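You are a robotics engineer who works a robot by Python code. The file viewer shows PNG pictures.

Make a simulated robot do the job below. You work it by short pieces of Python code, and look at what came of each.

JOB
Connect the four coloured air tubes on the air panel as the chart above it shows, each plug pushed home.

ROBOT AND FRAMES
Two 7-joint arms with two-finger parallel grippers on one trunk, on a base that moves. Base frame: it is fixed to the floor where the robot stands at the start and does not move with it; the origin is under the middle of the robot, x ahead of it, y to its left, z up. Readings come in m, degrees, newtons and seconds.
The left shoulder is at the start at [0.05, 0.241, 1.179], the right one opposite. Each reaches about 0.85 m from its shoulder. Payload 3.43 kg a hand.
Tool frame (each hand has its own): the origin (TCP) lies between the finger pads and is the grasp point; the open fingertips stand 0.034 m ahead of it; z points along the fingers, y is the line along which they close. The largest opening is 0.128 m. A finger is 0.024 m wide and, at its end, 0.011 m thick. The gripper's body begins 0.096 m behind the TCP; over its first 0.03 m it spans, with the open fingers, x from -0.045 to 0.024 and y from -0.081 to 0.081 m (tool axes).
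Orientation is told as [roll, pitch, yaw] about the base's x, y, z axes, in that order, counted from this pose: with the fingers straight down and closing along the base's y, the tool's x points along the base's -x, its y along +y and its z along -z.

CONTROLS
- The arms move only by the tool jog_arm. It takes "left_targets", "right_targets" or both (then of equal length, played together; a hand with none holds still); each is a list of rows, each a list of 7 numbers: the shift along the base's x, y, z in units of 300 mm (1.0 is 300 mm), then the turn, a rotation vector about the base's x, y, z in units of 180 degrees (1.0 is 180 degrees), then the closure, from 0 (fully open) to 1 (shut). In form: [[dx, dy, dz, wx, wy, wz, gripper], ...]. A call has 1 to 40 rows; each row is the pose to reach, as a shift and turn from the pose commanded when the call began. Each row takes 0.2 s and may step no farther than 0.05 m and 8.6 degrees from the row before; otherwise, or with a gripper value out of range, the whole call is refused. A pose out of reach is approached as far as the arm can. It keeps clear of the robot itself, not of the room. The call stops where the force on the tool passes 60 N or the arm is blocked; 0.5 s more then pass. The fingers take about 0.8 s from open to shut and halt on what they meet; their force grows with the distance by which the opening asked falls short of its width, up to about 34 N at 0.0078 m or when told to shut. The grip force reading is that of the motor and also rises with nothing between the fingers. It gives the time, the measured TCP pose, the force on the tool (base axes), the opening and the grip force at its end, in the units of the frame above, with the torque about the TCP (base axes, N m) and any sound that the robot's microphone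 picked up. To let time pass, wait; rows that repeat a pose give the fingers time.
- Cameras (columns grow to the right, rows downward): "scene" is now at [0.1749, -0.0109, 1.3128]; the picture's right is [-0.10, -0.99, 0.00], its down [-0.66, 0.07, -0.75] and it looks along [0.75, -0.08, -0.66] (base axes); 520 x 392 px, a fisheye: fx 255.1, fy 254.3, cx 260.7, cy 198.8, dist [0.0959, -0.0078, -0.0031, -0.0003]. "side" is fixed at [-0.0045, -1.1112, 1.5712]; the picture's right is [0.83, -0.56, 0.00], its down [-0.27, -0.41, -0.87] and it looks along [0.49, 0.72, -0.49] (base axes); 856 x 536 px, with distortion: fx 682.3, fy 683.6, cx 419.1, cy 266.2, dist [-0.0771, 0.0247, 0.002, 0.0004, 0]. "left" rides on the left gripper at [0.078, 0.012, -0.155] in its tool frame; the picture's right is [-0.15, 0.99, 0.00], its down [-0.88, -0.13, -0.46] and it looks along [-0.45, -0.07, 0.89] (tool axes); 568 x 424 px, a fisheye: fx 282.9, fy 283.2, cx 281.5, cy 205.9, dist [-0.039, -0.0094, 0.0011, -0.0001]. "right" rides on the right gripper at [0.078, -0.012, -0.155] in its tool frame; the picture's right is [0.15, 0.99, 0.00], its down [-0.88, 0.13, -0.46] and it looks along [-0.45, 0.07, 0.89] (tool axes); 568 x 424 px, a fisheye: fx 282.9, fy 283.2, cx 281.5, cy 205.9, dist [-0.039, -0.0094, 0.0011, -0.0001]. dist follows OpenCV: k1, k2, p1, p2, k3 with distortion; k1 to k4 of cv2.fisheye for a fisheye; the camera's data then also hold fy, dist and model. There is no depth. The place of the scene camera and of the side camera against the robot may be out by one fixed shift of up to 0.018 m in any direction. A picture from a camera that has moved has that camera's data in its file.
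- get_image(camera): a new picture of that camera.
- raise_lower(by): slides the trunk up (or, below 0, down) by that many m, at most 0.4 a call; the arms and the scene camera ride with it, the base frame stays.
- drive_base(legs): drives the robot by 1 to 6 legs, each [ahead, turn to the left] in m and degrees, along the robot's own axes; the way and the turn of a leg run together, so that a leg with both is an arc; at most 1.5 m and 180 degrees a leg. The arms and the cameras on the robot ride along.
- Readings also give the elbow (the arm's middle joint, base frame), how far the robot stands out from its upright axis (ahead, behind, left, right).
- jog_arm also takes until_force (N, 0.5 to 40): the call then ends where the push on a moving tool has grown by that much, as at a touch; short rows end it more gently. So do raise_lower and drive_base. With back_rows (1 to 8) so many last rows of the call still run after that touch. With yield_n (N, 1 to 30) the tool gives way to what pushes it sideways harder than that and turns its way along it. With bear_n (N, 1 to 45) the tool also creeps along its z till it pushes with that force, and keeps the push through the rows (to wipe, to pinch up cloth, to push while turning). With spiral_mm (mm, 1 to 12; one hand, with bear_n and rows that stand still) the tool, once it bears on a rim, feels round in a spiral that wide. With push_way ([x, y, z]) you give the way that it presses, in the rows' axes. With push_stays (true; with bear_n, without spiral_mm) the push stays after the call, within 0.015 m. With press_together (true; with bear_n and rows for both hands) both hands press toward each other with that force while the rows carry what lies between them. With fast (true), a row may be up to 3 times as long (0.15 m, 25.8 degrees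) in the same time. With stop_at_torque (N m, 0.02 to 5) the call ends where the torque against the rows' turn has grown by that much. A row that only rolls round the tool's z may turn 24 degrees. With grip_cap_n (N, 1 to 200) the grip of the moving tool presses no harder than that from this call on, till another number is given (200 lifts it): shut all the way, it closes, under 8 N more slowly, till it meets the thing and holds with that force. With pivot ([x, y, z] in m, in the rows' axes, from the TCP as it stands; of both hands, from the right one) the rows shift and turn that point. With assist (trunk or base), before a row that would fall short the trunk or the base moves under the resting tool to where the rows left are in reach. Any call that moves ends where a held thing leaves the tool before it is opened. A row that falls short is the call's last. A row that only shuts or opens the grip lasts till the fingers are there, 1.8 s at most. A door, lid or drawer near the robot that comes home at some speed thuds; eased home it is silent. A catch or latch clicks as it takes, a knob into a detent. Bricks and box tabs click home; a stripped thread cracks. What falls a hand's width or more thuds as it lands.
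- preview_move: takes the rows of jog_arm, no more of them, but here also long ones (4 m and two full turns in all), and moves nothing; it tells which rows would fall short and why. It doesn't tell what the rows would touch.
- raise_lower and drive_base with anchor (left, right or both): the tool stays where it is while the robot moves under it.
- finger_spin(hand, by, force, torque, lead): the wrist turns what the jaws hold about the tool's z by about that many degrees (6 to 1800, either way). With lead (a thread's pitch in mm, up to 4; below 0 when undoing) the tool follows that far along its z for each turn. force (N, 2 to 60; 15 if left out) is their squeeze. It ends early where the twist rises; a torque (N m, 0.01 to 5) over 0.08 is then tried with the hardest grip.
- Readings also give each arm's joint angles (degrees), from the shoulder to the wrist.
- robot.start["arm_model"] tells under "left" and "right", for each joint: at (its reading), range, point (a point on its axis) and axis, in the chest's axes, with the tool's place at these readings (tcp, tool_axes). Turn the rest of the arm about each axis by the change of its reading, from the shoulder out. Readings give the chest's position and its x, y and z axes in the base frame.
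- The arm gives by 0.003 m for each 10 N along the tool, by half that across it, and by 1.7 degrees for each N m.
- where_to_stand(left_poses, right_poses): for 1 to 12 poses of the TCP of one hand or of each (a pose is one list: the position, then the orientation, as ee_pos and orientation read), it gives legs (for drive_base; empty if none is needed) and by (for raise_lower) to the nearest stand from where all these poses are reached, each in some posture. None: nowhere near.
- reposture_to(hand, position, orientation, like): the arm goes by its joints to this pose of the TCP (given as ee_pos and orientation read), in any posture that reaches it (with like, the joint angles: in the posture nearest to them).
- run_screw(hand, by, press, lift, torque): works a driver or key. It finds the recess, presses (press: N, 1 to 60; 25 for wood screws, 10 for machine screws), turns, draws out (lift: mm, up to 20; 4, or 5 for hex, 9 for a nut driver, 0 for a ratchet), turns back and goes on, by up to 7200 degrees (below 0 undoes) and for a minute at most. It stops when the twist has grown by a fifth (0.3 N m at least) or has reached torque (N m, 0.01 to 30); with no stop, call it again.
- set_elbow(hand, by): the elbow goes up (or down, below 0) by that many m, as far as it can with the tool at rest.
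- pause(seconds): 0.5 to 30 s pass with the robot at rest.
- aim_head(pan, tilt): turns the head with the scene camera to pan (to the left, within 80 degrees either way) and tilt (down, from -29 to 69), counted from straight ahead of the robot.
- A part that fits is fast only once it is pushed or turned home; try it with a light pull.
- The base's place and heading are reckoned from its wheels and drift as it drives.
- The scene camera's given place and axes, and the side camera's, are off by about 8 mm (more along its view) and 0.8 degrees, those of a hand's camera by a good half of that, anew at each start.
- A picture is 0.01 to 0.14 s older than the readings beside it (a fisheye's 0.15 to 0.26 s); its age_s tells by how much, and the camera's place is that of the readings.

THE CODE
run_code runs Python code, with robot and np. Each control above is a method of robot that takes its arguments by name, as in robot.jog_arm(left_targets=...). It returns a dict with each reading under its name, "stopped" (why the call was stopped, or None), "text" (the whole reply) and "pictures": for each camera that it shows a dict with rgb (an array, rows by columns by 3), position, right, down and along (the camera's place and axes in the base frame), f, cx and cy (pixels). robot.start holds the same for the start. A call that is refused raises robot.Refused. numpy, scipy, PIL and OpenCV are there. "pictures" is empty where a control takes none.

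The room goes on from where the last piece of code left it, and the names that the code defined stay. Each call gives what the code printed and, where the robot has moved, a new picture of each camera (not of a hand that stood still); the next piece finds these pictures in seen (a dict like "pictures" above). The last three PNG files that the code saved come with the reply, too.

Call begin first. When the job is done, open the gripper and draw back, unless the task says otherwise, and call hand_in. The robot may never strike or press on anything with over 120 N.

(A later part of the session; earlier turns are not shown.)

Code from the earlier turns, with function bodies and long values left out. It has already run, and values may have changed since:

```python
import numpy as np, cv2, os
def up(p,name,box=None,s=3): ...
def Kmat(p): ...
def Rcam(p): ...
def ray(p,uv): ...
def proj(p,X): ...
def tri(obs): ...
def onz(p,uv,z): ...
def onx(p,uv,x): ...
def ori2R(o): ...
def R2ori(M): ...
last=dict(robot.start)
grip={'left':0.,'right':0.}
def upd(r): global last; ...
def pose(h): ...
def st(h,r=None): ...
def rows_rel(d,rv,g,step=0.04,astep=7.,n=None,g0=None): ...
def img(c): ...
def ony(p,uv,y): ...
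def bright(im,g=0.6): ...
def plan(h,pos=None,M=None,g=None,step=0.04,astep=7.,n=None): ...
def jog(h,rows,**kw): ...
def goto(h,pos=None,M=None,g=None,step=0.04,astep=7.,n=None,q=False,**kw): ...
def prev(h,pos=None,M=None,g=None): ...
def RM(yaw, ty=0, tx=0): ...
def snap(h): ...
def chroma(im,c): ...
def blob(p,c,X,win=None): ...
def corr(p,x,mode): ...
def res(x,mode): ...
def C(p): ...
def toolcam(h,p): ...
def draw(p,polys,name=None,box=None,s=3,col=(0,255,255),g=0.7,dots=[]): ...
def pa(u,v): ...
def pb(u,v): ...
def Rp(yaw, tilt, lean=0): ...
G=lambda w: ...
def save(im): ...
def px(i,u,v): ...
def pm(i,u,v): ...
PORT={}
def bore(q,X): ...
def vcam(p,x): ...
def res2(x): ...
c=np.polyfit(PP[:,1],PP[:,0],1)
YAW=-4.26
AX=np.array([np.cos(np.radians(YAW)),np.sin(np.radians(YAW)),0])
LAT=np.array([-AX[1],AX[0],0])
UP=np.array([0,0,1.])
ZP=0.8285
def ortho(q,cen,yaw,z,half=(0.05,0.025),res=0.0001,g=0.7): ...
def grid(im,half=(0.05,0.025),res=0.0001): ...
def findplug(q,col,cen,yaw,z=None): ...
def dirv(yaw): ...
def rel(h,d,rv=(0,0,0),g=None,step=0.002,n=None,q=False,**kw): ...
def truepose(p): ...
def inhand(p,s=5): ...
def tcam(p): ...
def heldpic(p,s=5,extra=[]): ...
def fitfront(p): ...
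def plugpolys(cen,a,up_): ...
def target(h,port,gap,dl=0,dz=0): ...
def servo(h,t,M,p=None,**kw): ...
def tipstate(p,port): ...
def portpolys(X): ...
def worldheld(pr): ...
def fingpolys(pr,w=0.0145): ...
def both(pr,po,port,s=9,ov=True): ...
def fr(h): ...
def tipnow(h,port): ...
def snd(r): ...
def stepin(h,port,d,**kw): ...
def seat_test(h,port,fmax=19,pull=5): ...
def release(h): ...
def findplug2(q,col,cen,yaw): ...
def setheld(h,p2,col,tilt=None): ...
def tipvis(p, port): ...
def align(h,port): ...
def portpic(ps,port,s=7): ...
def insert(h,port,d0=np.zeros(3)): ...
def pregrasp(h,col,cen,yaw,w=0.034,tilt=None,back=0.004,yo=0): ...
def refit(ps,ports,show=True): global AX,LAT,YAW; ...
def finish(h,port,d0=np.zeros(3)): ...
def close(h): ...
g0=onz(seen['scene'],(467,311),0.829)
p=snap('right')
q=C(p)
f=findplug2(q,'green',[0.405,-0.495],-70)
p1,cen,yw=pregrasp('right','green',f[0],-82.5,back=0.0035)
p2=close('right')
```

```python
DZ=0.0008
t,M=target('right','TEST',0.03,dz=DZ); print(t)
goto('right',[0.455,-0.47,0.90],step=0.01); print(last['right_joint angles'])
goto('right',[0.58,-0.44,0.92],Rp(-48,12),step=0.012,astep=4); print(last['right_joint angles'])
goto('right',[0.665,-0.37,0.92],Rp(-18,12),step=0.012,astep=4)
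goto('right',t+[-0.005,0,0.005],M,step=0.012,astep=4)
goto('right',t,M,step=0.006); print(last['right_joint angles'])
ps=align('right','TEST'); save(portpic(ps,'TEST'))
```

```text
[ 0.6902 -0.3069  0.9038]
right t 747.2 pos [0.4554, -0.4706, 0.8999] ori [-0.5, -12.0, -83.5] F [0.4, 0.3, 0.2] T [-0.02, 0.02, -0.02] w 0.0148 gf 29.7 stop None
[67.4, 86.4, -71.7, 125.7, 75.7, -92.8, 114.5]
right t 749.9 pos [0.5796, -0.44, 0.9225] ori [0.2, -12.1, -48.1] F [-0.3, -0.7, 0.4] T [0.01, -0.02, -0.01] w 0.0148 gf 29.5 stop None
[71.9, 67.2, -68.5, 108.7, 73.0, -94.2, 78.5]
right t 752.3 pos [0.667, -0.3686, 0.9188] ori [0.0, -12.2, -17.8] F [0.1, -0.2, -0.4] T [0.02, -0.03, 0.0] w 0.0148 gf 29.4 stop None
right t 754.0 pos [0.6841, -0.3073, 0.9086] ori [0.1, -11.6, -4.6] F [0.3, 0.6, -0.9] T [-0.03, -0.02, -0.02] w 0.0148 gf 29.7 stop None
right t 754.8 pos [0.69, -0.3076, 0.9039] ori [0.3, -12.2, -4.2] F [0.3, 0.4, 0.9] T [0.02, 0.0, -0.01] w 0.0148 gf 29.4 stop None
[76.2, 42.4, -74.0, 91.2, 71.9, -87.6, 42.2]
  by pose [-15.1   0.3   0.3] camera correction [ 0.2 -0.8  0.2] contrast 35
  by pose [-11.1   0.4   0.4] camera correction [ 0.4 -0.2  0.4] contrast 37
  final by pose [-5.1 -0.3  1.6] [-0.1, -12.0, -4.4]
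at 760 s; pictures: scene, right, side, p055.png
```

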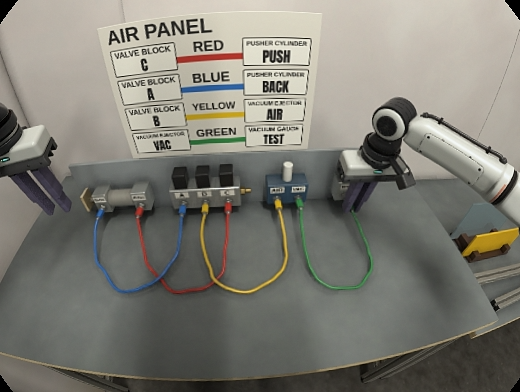

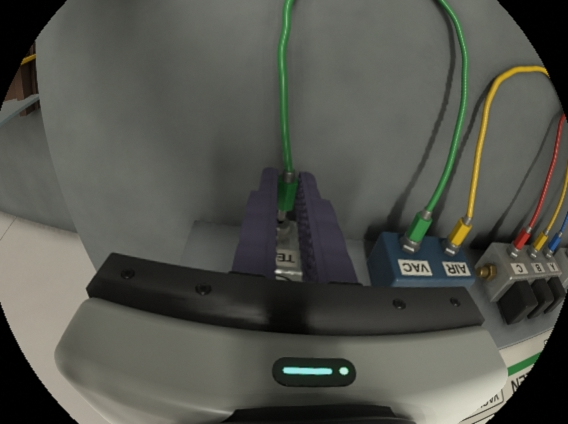

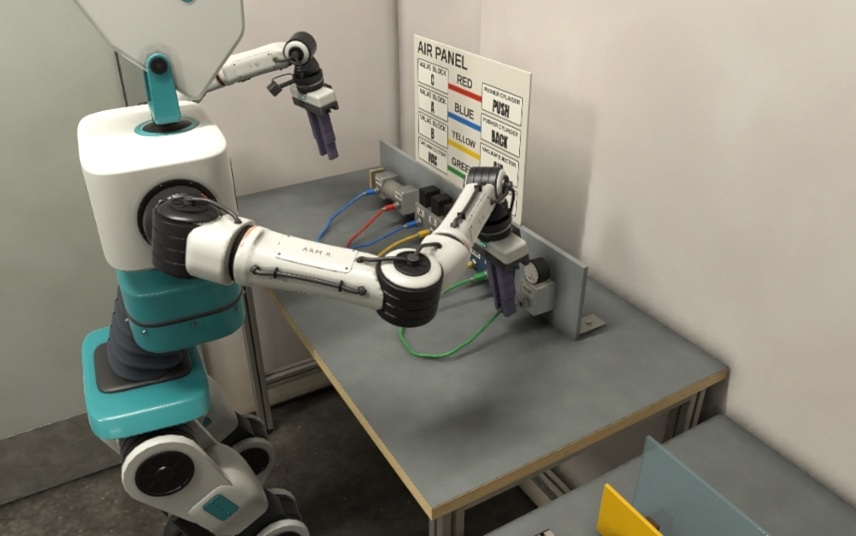

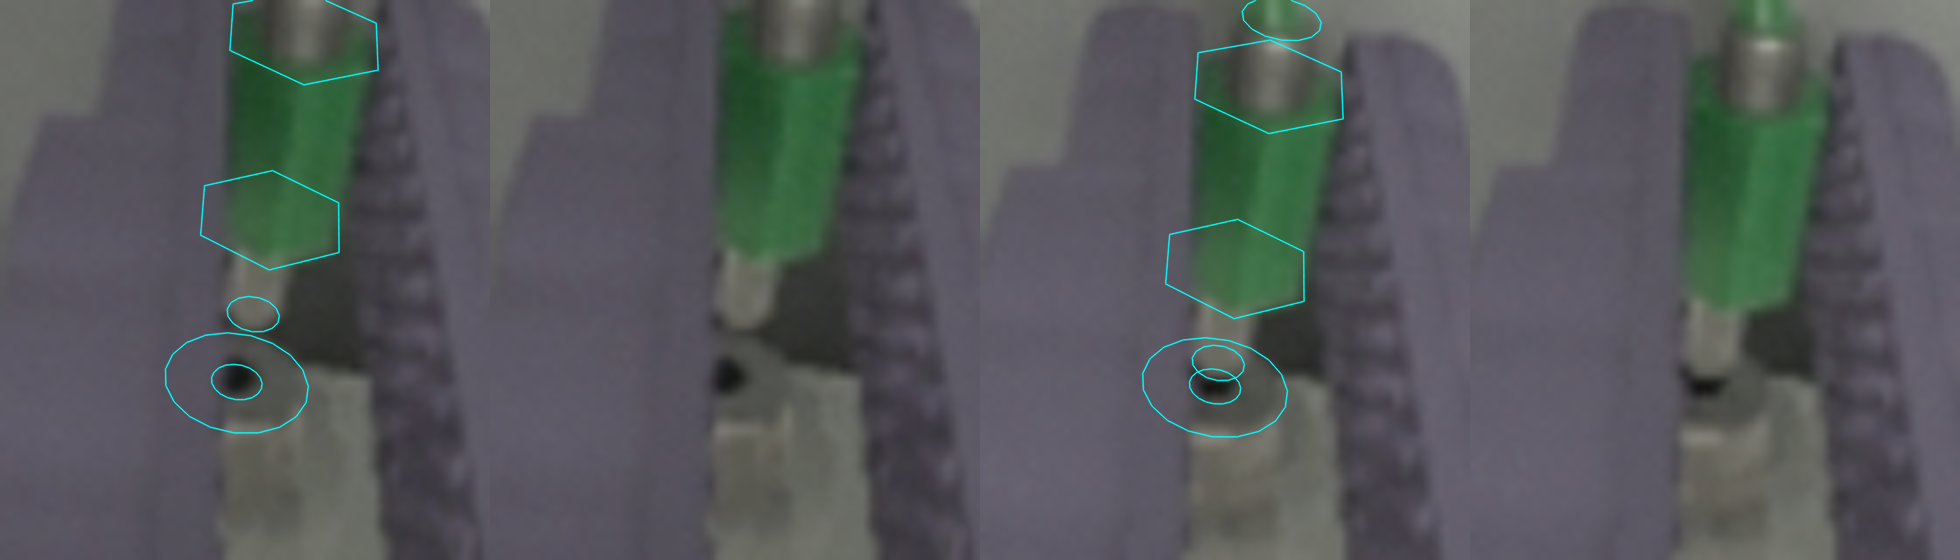

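```python
ok=finish('right','TEST',-0.0005*LAT-0.0005*UP)
```

```text
[-1.1 -0.1 -0.2] F [ 0.7 -0.3 -0.2] T [0.0, -0.01, 0.01] w 0.0148 [] None
[1.1 0.9 1.3] F [-0.2  0.6  0.2] T [0.03, 0.0, -0.02] w 0.0148 [] None
[ 1.1 -0.8  1.8] F [-0.3 -1.4 -0.3] T [-0.06, 0.02, -0.08] w 0.0148 [] None
[3.4 0.3 0.3] F [-3.7 -2.   2.9] T [-0.08, 0.05, -0.07] w 0.0148 [] None
[ 5.1 -0.4  1. ] F [-3.1 -2.2  0.1] T [-0.08, 0.08, -0.08] w 0.0148 [] None
[ 7.5 -1.4  1.4] F [-5.6 -0.4 -0.4] T [0.02, 0.19, -0.01] w 0.0148 [] None
[7.7 0.4 1.9] F [-9.  -0.4  1.3] T [-0.02, 0.19, -0.01] w 0.0148 [] None
[ 7.3 -1.4  0.3] F [-9.7 -0.6  0.5] T [-0.01, 0.25, 0.02] w 0.0148 [] None
[9.1 1.2 0.6] F [-13.2  -1.2   1.1] T [0.0, 0.29, -0.02] w 0.0148 [] None
[12.2  0.   0.2] F [-9.7  0.2 -1.3] T [0.0, 0.31, 0.02] w 0.0148 ['heard: snap'] None
snap
[12.8  0.2  0.4] F [-10.8   0.3   1. ] T [0.02, 0.26, -0.02] w 0.0148 [] None
[14.1 -1.7 -0.9] F [-16.2  -0.6   2.1] T [-0.03, 0.31, 0.02] w 0.0148 [] None
[14.  -1.7 -1.1] F [-19.2  -1.    2.1] T [0.0, 0.36, -0.02] w 0.0148 [] None
[14.1 -1.7 -1. ] F [-11.6  -0.7   1.2] T [-0.02, 0.23, -0.01] w 0.0148 [] None
[14.1 -1.5 -1. ] F [-2.4  1.9 -5.5] T [0.03, 0.15, 0.06] w 0.0148 [] None
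[14.1 -1.7 -0.9] F [ 2.9 -0.2 -3.9] T [0.01, 0.13, 0.04] w 0.0148 [] None
[14.  -0.2  2.4] F [ 4.   0.1 -2.9] T [0.03, 0.05, -0.02] w 0.0148 [] None
[13.9 -0.4  2.5] F [ 8.8  2.1 -4.2] T [0.04, -0.06, 0.08] w 0.0148 [] None
[13.9 -0.4  2.4] F [ 1.6  1.8 -1.2] T [0.05, -0.07, 0.02] w 0.0148 [] None
[13.9 -0.3  2.4] F [-0.   0.6  2.4] T [0.01, -0.06, 0.01] w 0.0148 [] None
holds True
right t 787.2 pos [0.7033, -0.3081, 0.9746] ori [-0.1, -12.2, -4.5] F [-0.1, 0.0, 0.0] T [0.0, -0.02, 0.01] w 0.0277 gf 0.1 stop None
at 787 s; pictures: scene, right, side, p056.png
```

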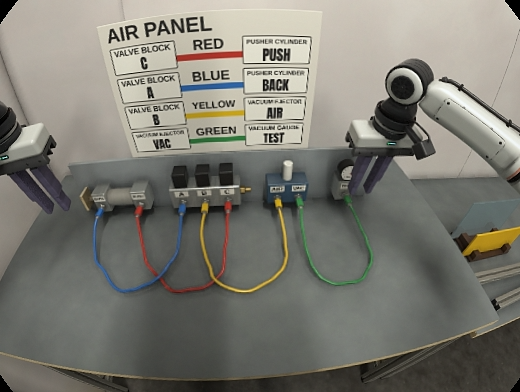

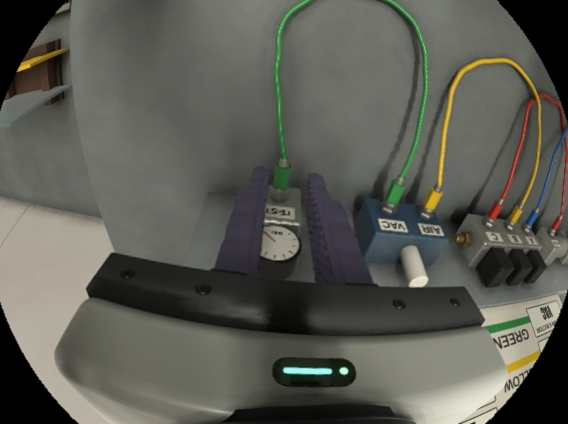

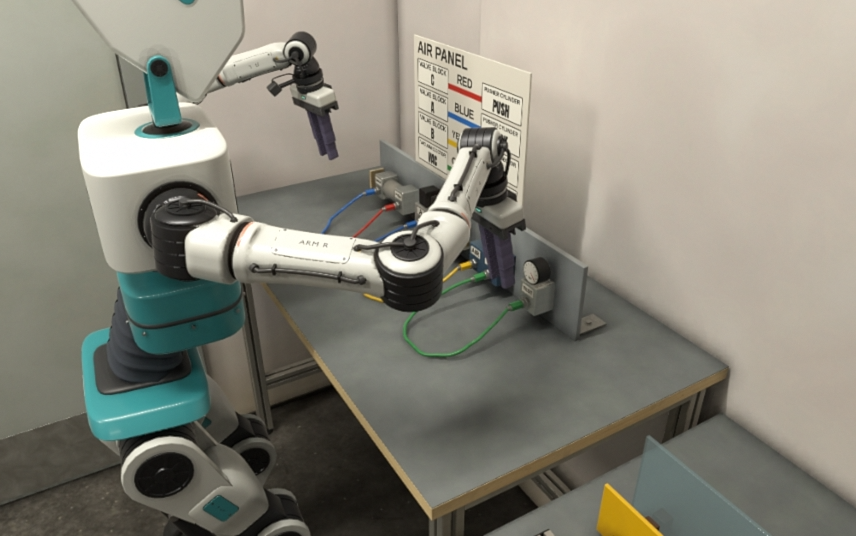

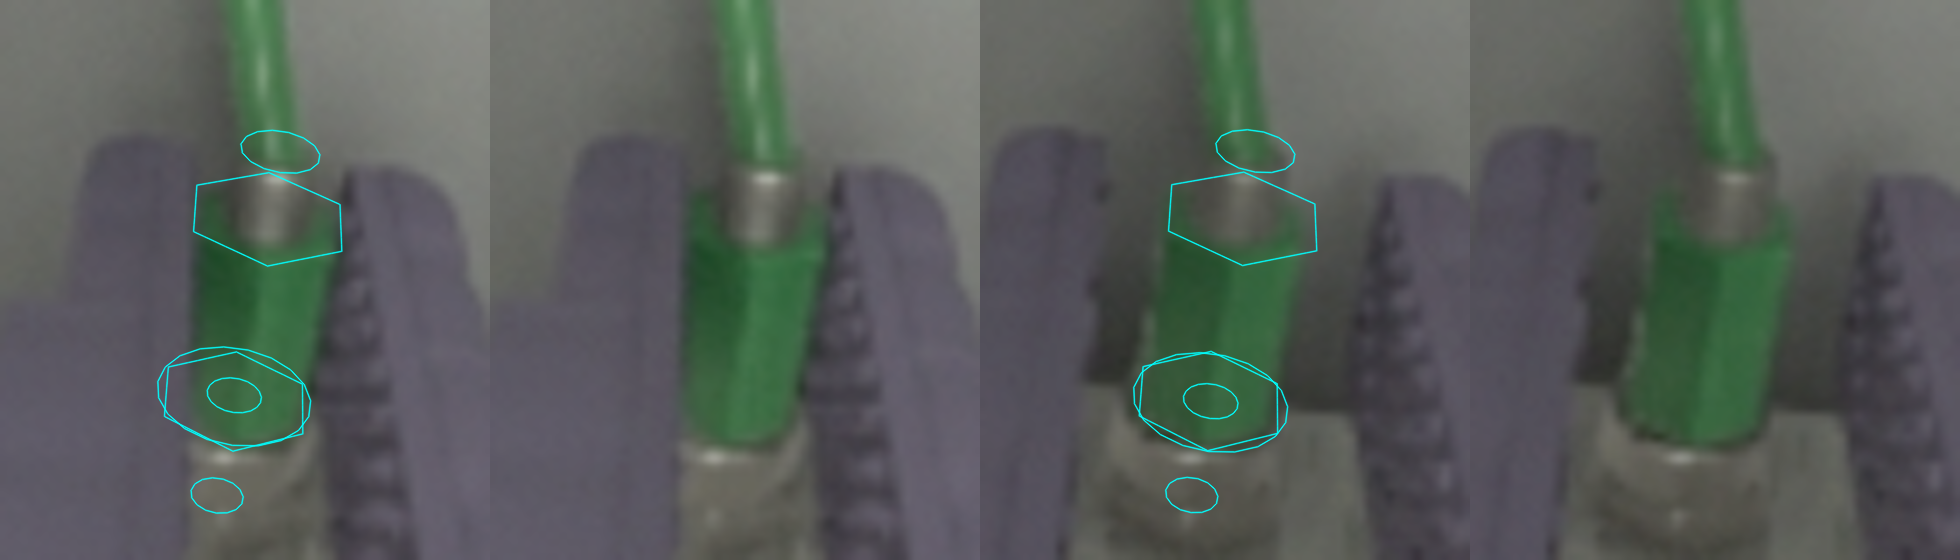

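```python
def topshot(h,ports,y):
    x=np.polyval(c,y)-0.058
    goto(h,[x,y,1.0],Rp(86,5),g=G(0.03),step=0.025,astep=6,q=True); q=C(snap(h)); out=[]
    for n in ports:
        im=ortho(q,PORT[n]-0.008*AX,YAW,0.8755,half=(0.03,0.015),res=0.000125)[0]; im=bright(im,0.7).copy()
        cv2.putText(im,n,(5,22),0,0.8,(255,255,255),2); out.append(im)
    return out
goto('right',[0.66,-0.28,1.02],Rp(40,8),step=0.03,q=True)
T=topshot('right',['TEST'],-0.25)+topshot('right',['VAC','AIR'],-0.10)
goto('right',[0.62,-0.26,1.04],Rp(10,10),step=0.03,q=True)
goto('left',[0.66,0.2,1.02],Rp(50,8),step=0.03,q=True)
T+=topshot('left',['C','B'],0.07)+topshot('left',['A'],0.14)+topshot('left',['PUSH'],0.25)+topshot('left',['BACK'],0.35)
goto('left',[0.63,0.28,1.05],Rp(10,10),step=0.03); print(last['left_elbow'])
save(np.vstack([np.hstack(T[:4]),np.hstack(T[4:])]))
```

```text
left t 808.3 pos [0.6285, 0.2776, 1.0515] ori [-0.1, -10.3, 10.0] F [0.5, 0.2, 0.5] T [-0.02, 0.0, 0.01] w 0.0296 gf 0.1 stop None
[0.4124, 0.4971, 1.1918]
at 808 s; pictures: scene, right, left, side, p057.png
```

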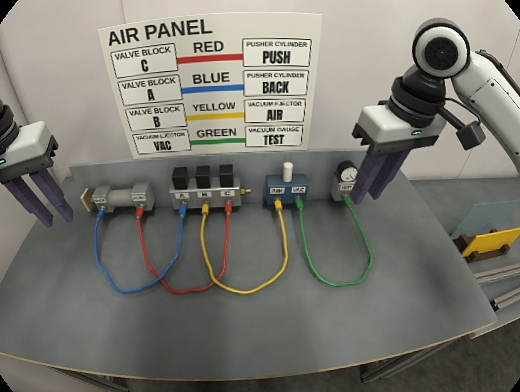

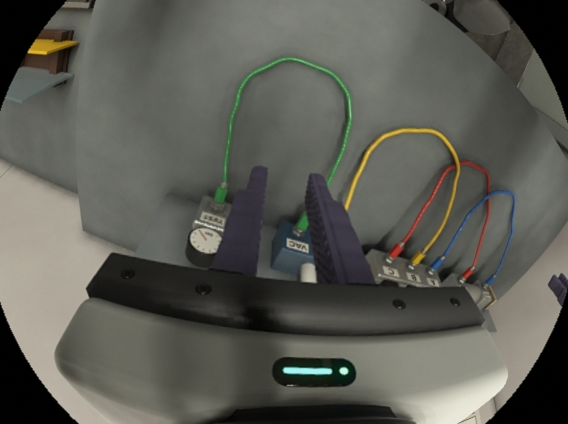

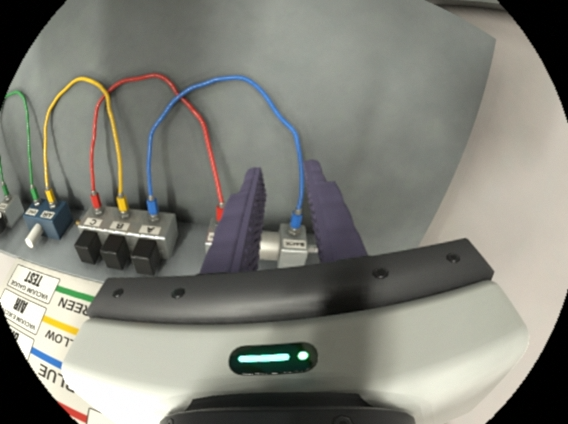

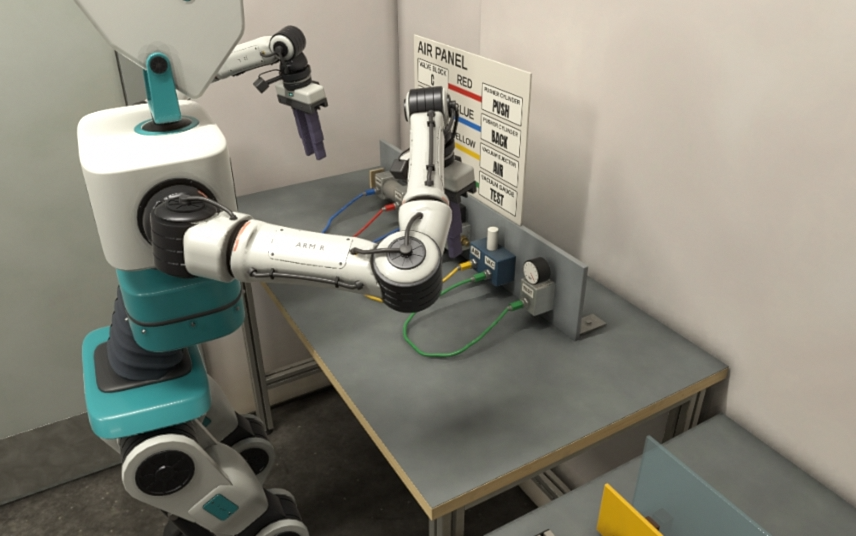

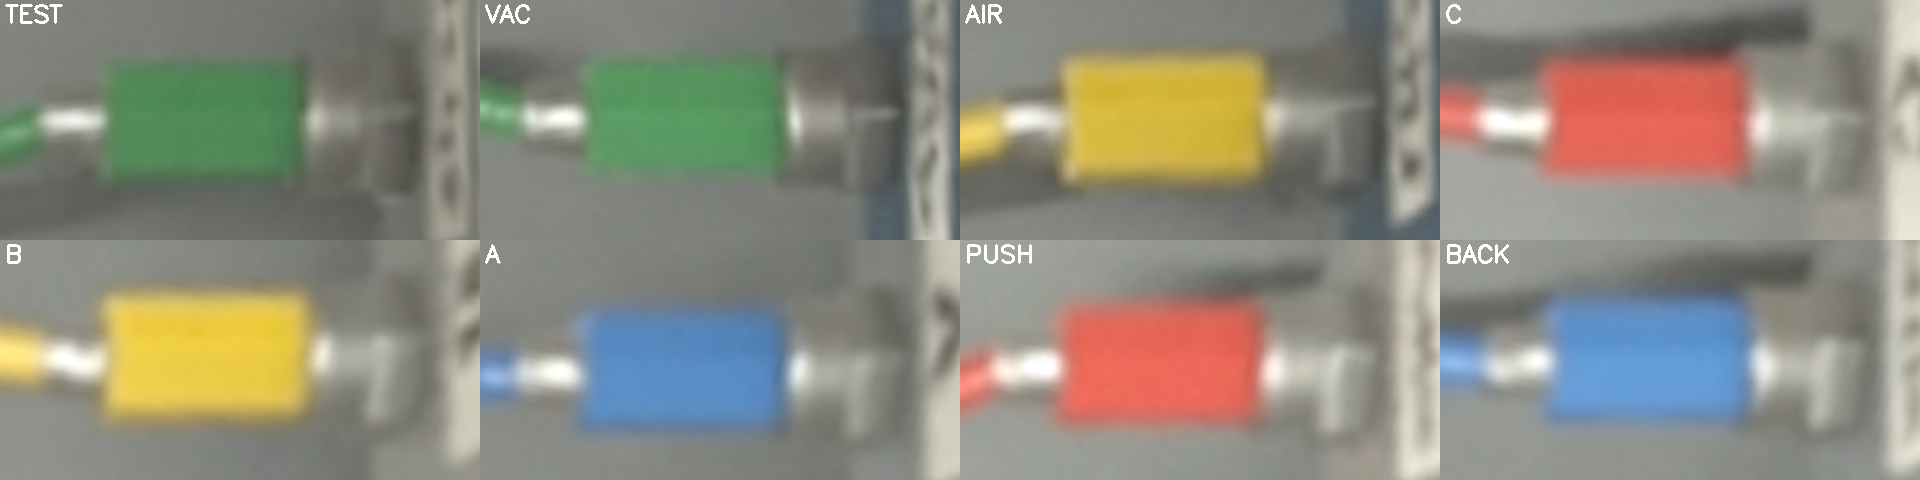

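```python
r=upd(robot.jog_arm(left_targets=plan('left',[0.58,0.24,1.08],Rp(0,15),g=0.0,n=8),right_targets=plan('right',[0.55,-0.30,1.08],Rp(-5,15),g=0.0,n=8))); grip.update(left=0.,right=0.)
st('left');st('right'); print(last['left_elbow'])
r=upd(robot.raise_lower(by=0.03))
r=upd(robot.drive_base(legs=[[-0.06,0]])); print(r['stopped'],last['robot x, y, heading'],last['left_elbow'])
upd(robot.aim_head(pan=5,tilt=38))
r=robot.pause(seconds=3); print(snd(r))
v=img('scene'); up(v,'final.png',(90,20,430,310),4)
```

```text
left t 810.4 pos [0.582, 0.2407, 1.0785] ori [0.1, -14.3, 0.2] F [0.0, 0.1, -0.1] T [0.04, -0.04, 0.03] w 0.1281 gf 0.1 stop None
right t 810.4 pos [0.5506, -0.2997, 1.082] ori [-0.3, -14.8, -4.9] F [0.2, -0.2, 0.8] T [0.02, 0.0, 0.01] w 0.1278 gf 0.0 stop None
[0.4126, 0.4983, 1.1997]
None [0.1132, 0.0097, -8.4] [0.3495, 0.5061, 1.2322]
[]
at 817 s; pictures: scene, right, left, side, final.png
```

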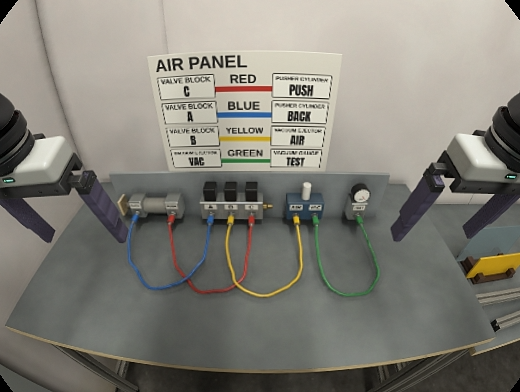

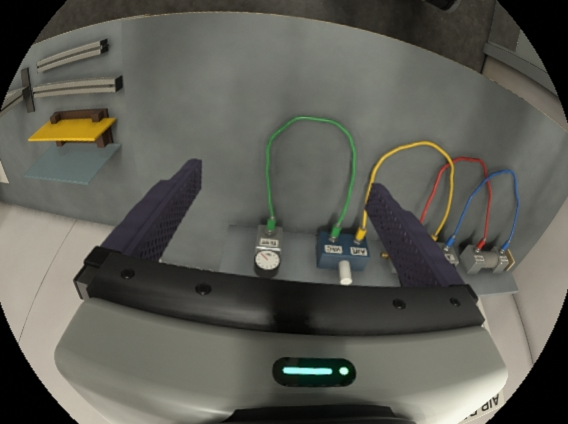

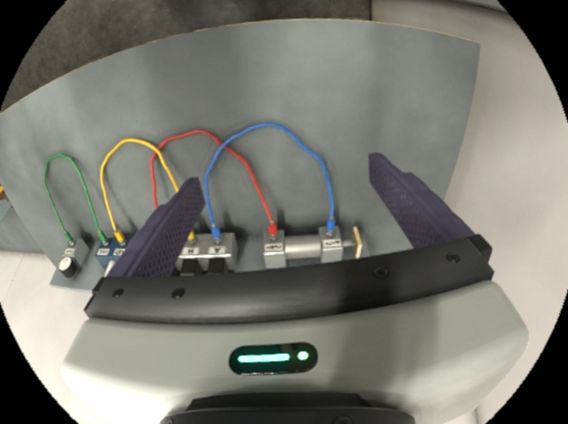

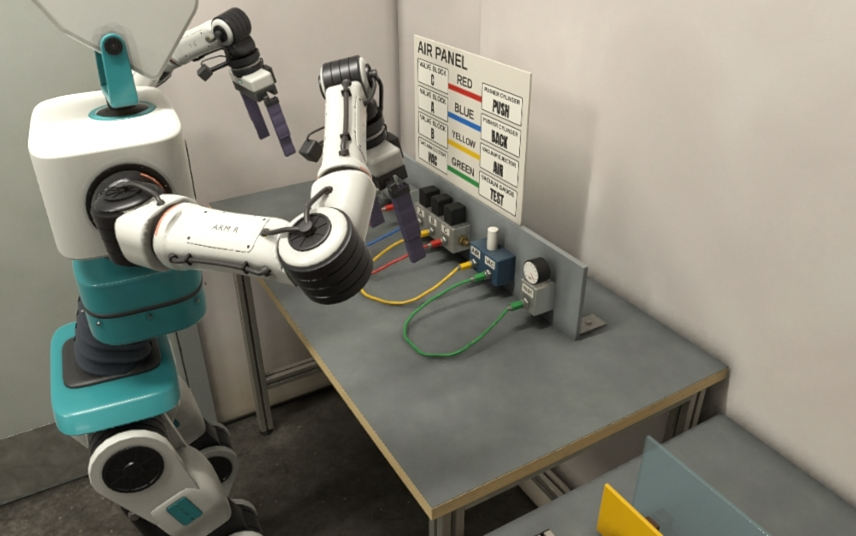

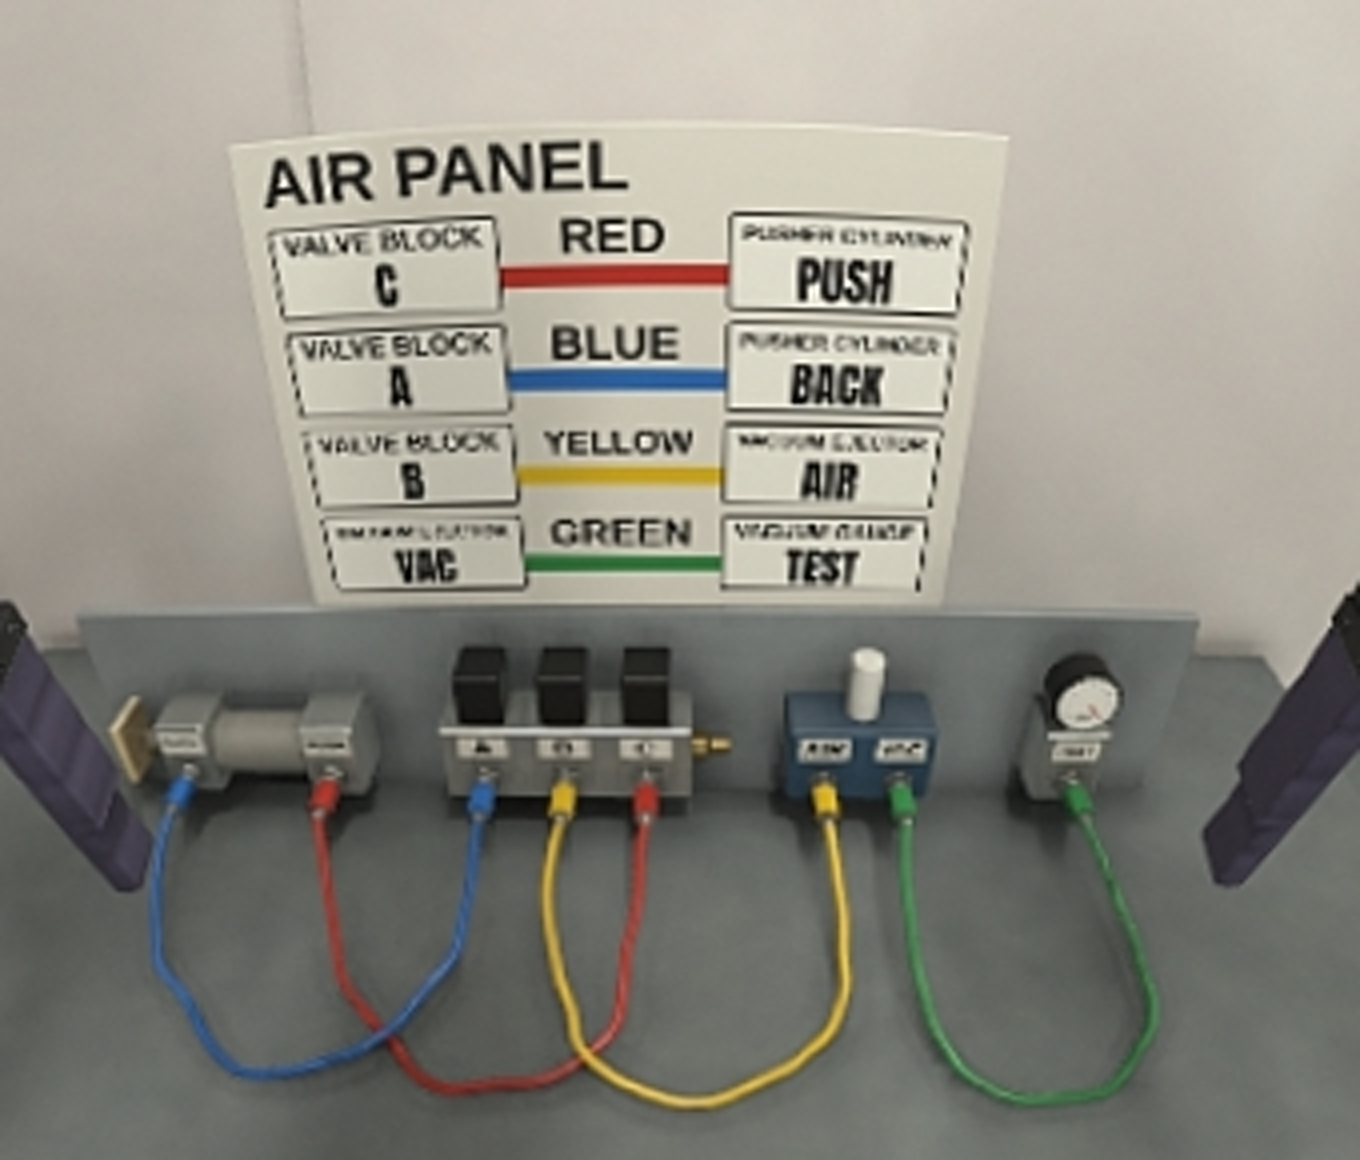

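Request:
hand_in()

```text
Handed in.
```

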